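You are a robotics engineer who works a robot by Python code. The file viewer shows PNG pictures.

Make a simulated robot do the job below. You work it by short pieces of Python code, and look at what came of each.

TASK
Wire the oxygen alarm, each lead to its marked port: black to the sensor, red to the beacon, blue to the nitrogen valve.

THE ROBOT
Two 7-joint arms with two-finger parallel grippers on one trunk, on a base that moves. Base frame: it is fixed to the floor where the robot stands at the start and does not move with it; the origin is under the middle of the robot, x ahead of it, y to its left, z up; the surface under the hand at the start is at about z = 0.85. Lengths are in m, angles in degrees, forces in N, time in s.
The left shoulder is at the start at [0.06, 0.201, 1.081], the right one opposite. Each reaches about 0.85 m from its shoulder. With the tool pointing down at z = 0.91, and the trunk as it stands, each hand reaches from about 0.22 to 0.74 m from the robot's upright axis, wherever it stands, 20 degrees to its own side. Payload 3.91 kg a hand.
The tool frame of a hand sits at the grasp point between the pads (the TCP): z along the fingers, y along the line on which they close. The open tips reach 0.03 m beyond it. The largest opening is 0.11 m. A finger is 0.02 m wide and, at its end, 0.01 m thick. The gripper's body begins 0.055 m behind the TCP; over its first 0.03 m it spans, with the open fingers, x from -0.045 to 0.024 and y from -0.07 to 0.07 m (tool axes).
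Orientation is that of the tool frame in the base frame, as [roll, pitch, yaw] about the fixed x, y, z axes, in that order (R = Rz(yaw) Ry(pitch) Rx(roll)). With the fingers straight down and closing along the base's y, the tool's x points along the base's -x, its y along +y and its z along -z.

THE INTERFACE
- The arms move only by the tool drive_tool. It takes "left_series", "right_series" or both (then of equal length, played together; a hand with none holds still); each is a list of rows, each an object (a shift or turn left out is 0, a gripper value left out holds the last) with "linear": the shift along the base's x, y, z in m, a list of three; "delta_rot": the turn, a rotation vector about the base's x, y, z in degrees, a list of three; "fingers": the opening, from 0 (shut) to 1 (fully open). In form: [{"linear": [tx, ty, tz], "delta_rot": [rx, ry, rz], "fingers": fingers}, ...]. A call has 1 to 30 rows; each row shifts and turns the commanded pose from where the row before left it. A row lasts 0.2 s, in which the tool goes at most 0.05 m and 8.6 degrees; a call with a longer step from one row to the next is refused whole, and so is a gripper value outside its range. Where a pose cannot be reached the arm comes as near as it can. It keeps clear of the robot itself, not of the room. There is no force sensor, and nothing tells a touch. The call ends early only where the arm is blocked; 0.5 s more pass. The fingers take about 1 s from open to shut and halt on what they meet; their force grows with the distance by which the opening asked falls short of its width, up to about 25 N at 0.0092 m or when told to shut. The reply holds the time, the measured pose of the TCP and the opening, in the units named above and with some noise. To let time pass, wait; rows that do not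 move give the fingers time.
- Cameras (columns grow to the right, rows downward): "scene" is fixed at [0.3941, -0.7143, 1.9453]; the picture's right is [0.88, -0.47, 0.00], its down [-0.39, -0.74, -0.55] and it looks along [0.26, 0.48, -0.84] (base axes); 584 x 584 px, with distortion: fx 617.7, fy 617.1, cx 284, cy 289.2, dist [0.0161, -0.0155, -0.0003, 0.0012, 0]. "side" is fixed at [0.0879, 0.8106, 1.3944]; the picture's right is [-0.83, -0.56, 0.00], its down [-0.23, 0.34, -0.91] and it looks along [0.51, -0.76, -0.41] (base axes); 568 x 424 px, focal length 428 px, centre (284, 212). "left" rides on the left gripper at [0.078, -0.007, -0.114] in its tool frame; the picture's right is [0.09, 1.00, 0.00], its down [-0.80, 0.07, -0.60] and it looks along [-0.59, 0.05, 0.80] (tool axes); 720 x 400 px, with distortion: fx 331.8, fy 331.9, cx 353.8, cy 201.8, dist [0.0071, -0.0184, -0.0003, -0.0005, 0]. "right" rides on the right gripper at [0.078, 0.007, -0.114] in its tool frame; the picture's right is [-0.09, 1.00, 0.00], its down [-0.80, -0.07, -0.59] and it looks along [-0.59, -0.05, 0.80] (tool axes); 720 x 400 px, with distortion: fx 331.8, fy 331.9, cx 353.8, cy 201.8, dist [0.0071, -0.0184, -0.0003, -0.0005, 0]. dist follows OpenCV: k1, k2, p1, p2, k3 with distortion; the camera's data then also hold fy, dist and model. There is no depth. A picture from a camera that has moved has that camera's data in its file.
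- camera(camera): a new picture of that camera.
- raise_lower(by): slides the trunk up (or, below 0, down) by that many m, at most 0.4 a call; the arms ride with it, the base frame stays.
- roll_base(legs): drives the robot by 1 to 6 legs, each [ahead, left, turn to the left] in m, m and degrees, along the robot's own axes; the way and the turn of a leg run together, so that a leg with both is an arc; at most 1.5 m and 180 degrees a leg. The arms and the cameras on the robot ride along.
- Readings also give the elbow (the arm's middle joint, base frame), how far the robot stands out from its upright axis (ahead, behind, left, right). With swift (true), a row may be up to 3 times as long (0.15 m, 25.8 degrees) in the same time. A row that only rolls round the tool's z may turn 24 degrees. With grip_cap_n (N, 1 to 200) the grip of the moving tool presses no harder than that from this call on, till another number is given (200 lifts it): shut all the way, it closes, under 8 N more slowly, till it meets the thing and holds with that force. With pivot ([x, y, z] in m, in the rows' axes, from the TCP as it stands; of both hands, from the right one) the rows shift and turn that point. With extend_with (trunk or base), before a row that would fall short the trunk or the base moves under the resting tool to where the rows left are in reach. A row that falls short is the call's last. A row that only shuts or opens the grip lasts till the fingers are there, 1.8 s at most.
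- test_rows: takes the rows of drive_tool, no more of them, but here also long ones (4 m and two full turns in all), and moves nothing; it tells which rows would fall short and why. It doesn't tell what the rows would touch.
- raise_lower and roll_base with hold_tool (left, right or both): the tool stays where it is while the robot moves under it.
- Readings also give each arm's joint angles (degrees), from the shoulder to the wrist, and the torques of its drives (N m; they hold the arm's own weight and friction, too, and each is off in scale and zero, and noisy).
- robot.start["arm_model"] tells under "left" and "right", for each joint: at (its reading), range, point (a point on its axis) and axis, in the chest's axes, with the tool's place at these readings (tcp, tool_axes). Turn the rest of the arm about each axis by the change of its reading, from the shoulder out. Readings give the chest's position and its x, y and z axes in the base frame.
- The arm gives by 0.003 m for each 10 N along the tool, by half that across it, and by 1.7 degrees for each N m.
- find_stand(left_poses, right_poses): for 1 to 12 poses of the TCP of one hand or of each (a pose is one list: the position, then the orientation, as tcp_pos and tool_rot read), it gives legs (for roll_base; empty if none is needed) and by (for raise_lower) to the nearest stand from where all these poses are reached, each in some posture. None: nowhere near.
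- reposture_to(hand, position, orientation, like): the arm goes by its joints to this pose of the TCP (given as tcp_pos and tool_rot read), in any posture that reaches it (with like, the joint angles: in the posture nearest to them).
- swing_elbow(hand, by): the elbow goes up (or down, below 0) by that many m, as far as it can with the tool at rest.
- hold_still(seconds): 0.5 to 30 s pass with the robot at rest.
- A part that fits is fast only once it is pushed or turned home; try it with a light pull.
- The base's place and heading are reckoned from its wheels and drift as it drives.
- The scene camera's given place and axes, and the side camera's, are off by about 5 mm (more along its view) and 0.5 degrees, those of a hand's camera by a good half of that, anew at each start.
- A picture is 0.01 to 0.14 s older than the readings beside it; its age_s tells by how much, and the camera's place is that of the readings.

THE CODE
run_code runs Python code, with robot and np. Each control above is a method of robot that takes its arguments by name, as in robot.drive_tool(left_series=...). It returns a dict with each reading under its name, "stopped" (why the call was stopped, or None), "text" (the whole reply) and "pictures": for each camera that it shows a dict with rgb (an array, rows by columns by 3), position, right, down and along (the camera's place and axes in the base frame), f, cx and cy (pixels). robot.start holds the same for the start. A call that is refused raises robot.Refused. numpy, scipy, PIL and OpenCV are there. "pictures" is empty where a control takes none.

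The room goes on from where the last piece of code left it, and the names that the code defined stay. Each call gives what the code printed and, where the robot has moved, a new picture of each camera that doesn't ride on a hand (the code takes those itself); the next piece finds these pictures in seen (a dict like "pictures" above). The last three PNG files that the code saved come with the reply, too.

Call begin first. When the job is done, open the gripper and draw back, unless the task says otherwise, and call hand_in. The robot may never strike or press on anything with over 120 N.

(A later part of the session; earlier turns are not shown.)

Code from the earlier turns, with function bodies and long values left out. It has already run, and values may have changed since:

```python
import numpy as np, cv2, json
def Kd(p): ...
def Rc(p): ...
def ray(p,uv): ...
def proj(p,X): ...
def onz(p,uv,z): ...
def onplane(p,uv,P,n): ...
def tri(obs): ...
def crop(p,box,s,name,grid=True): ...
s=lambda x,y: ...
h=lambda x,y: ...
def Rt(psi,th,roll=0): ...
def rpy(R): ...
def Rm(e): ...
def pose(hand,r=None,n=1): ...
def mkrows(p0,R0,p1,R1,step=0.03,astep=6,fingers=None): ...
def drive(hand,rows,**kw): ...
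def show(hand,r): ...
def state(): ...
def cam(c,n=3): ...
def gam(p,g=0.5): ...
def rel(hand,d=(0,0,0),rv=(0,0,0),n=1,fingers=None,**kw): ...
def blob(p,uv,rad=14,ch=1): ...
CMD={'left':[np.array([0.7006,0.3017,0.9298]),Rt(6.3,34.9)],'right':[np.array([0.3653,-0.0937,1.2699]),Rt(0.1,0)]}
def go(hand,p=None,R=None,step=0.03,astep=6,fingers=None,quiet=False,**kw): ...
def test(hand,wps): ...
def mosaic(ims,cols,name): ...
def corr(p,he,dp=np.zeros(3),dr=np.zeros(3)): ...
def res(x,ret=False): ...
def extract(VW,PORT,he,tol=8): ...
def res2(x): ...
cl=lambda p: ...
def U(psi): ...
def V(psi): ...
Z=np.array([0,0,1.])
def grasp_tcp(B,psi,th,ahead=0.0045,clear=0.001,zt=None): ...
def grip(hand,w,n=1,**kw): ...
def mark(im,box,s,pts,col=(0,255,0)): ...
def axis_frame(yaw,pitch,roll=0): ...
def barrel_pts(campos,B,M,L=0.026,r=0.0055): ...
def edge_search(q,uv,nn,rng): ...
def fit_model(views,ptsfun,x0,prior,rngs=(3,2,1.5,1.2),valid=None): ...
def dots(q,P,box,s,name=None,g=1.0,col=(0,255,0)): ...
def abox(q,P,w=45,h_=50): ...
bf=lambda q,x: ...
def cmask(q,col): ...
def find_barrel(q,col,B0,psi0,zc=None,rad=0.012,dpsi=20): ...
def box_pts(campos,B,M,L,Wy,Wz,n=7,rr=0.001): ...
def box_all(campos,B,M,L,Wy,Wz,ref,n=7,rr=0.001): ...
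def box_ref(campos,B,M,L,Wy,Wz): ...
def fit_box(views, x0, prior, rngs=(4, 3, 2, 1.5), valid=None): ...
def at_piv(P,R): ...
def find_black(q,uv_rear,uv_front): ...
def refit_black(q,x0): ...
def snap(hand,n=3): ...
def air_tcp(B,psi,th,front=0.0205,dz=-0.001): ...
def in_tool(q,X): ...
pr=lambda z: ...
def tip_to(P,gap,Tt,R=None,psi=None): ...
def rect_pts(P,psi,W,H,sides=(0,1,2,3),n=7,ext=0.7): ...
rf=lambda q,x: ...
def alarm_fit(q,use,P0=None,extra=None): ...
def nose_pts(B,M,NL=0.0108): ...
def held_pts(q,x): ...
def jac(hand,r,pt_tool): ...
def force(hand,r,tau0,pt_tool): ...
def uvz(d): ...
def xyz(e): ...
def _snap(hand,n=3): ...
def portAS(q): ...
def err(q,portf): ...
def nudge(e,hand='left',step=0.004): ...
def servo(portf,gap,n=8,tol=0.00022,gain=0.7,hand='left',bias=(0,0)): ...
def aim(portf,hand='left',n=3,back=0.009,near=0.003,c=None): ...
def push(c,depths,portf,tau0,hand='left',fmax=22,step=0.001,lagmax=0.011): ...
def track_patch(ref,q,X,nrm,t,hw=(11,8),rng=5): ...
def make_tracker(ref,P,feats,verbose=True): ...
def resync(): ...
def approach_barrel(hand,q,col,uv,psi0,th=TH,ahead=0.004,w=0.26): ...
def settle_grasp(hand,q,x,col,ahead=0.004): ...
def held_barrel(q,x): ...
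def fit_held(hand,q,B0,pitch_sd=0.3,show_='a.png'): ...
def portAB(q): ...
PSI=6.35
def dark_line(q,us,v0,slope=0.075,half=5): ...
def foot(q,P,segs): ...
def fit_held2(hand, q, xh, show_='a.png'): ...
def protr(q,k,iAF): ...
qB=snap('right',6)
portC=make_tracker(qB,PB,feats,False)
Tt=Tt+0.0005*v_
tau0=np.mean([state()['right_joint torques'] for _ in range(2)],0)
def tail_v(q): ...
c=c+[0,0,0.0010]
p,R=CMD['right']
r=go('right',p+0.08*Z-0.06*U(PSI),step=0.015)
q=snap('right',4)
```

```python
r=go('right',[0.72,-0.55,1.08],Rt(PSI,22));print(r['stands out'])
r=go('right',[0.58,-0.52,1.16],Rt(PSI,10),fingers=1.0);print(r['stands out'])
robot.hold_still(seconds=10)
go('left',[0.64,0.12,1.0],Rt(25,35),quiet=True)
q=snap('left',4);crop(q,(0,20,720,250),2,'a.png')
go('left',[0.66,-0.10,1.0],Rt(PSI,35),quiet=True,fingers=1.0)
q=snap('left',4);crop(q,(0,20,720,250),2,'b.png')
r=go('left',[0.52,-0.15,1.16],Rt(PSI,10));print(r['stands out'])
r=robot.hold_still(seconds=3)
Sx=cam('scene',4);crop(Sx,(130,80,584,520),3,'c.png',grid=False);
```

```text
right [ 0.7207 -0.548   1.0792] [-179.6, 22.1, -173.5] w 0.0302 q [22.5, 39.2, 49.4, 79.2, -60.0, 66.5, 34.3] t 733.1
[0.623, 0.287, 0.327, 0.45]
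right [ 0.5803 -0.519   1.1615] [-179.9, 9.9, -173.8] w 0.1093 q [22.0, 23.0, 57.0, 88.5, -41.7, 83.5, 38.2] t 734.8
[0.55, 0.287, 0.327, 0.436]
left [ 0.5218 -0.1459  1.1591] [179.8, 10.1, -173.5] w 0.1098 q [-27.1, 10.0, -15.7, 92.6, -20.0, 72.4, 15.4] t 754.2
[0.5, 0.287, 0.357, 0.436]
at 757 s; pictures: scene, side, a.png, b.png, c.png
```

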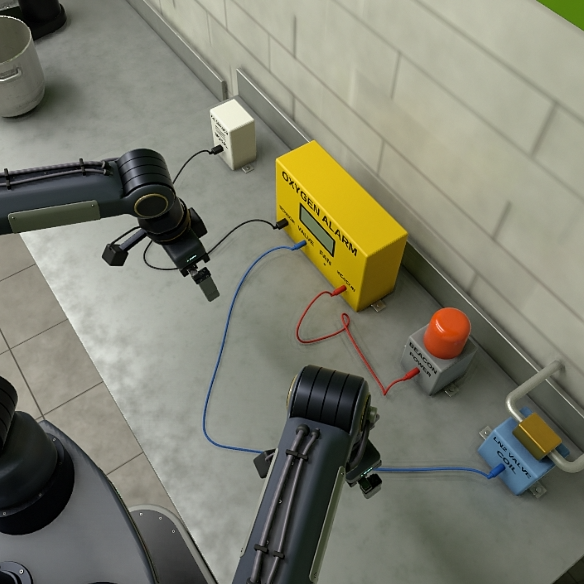

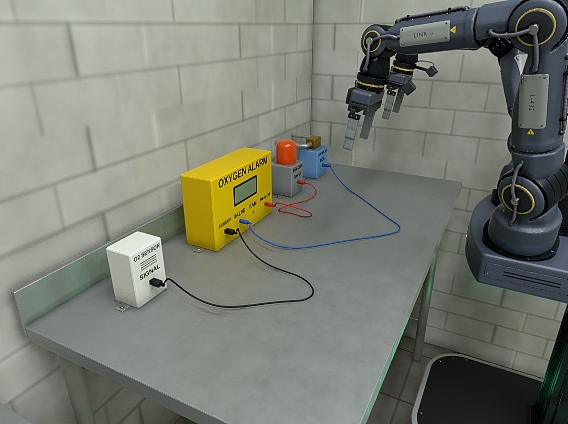

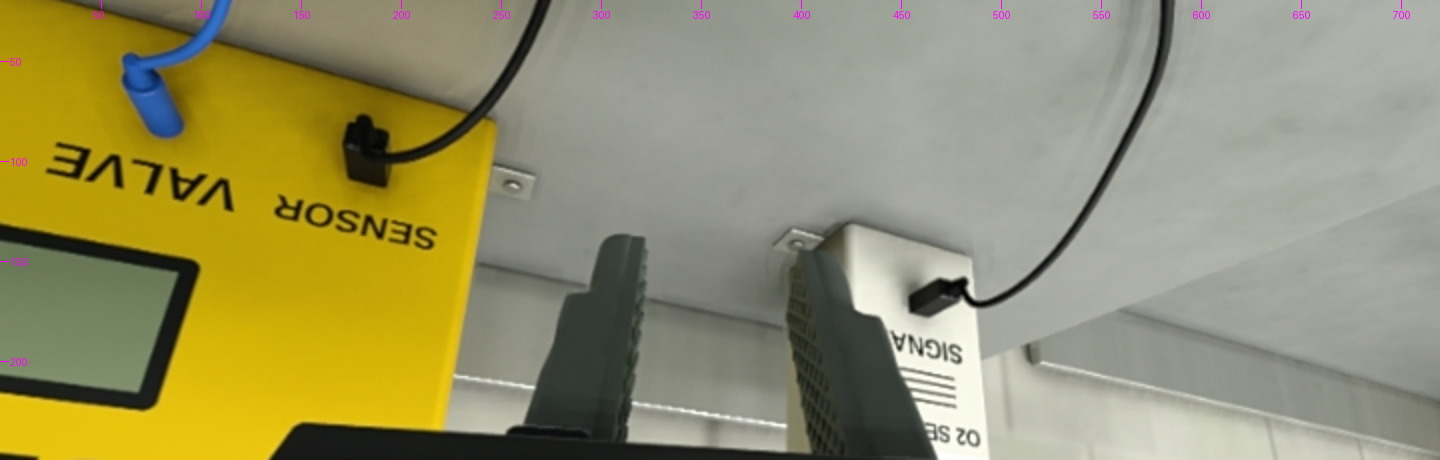

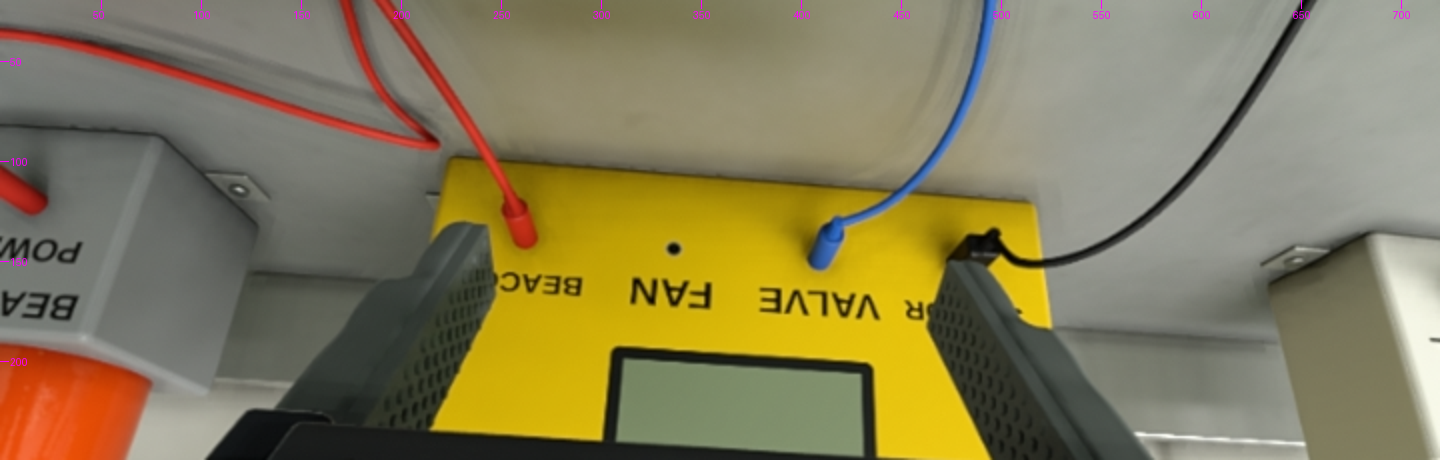

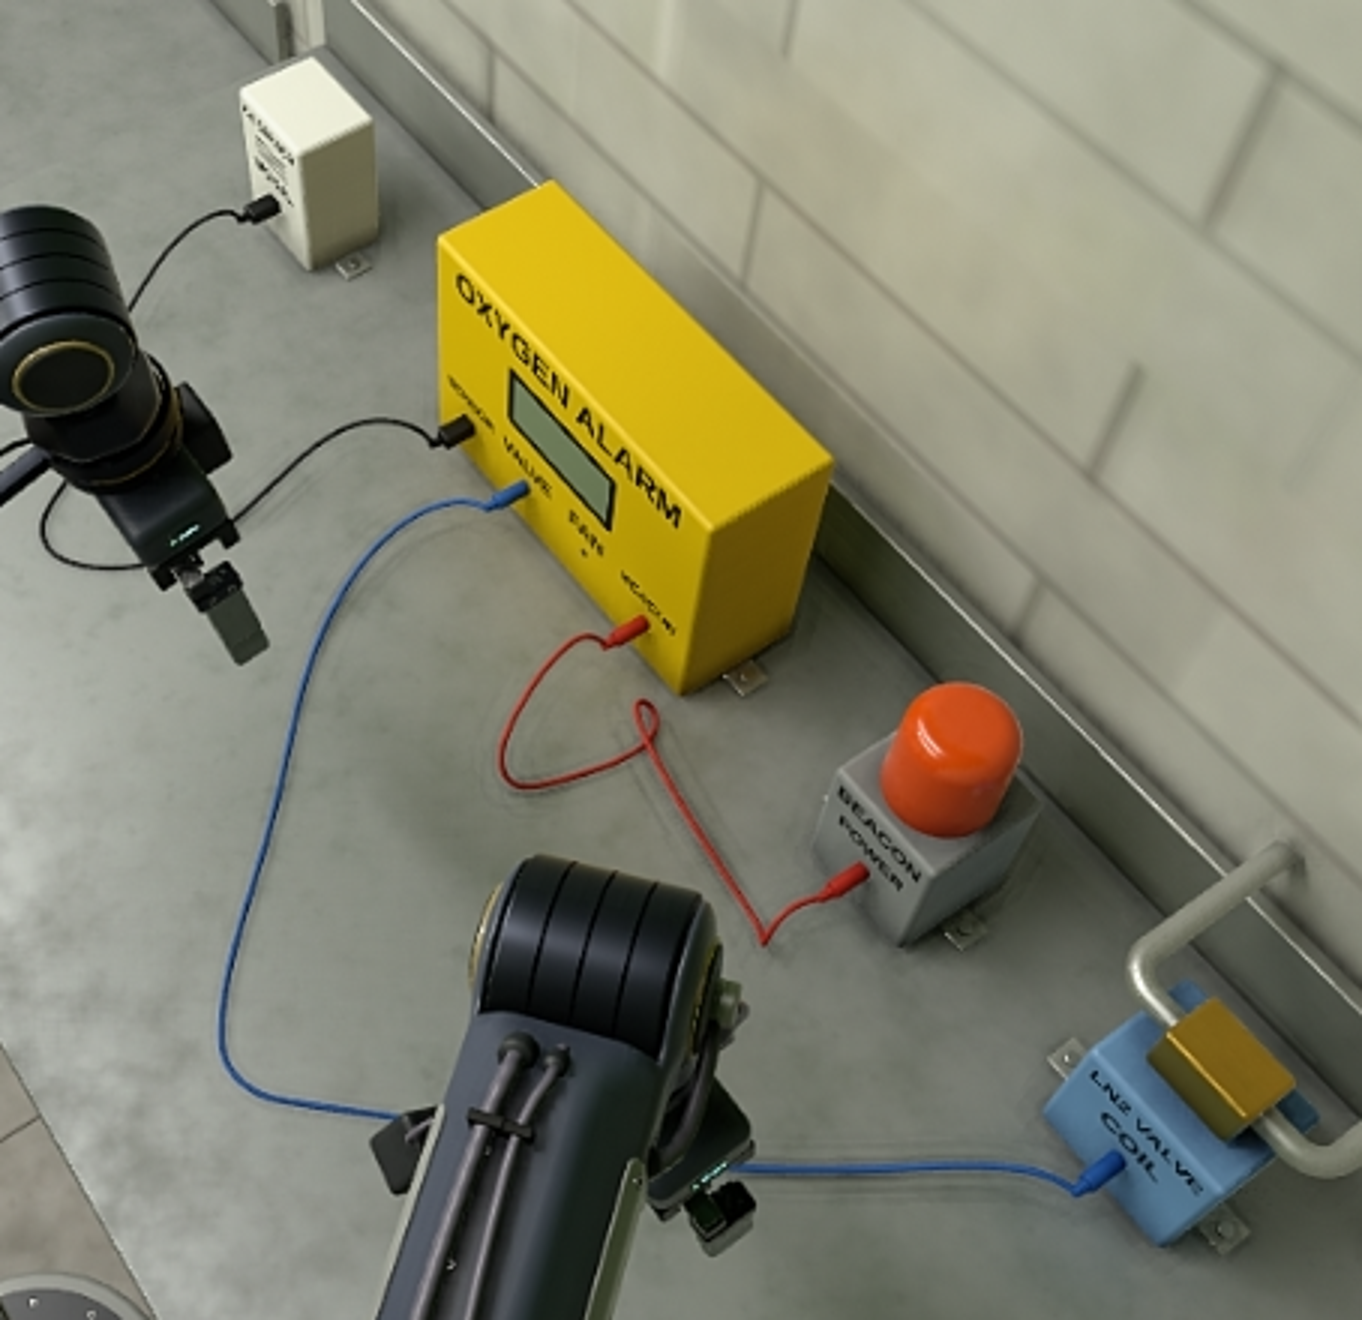

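Request:
hand_in()

```text
Handed in.
```

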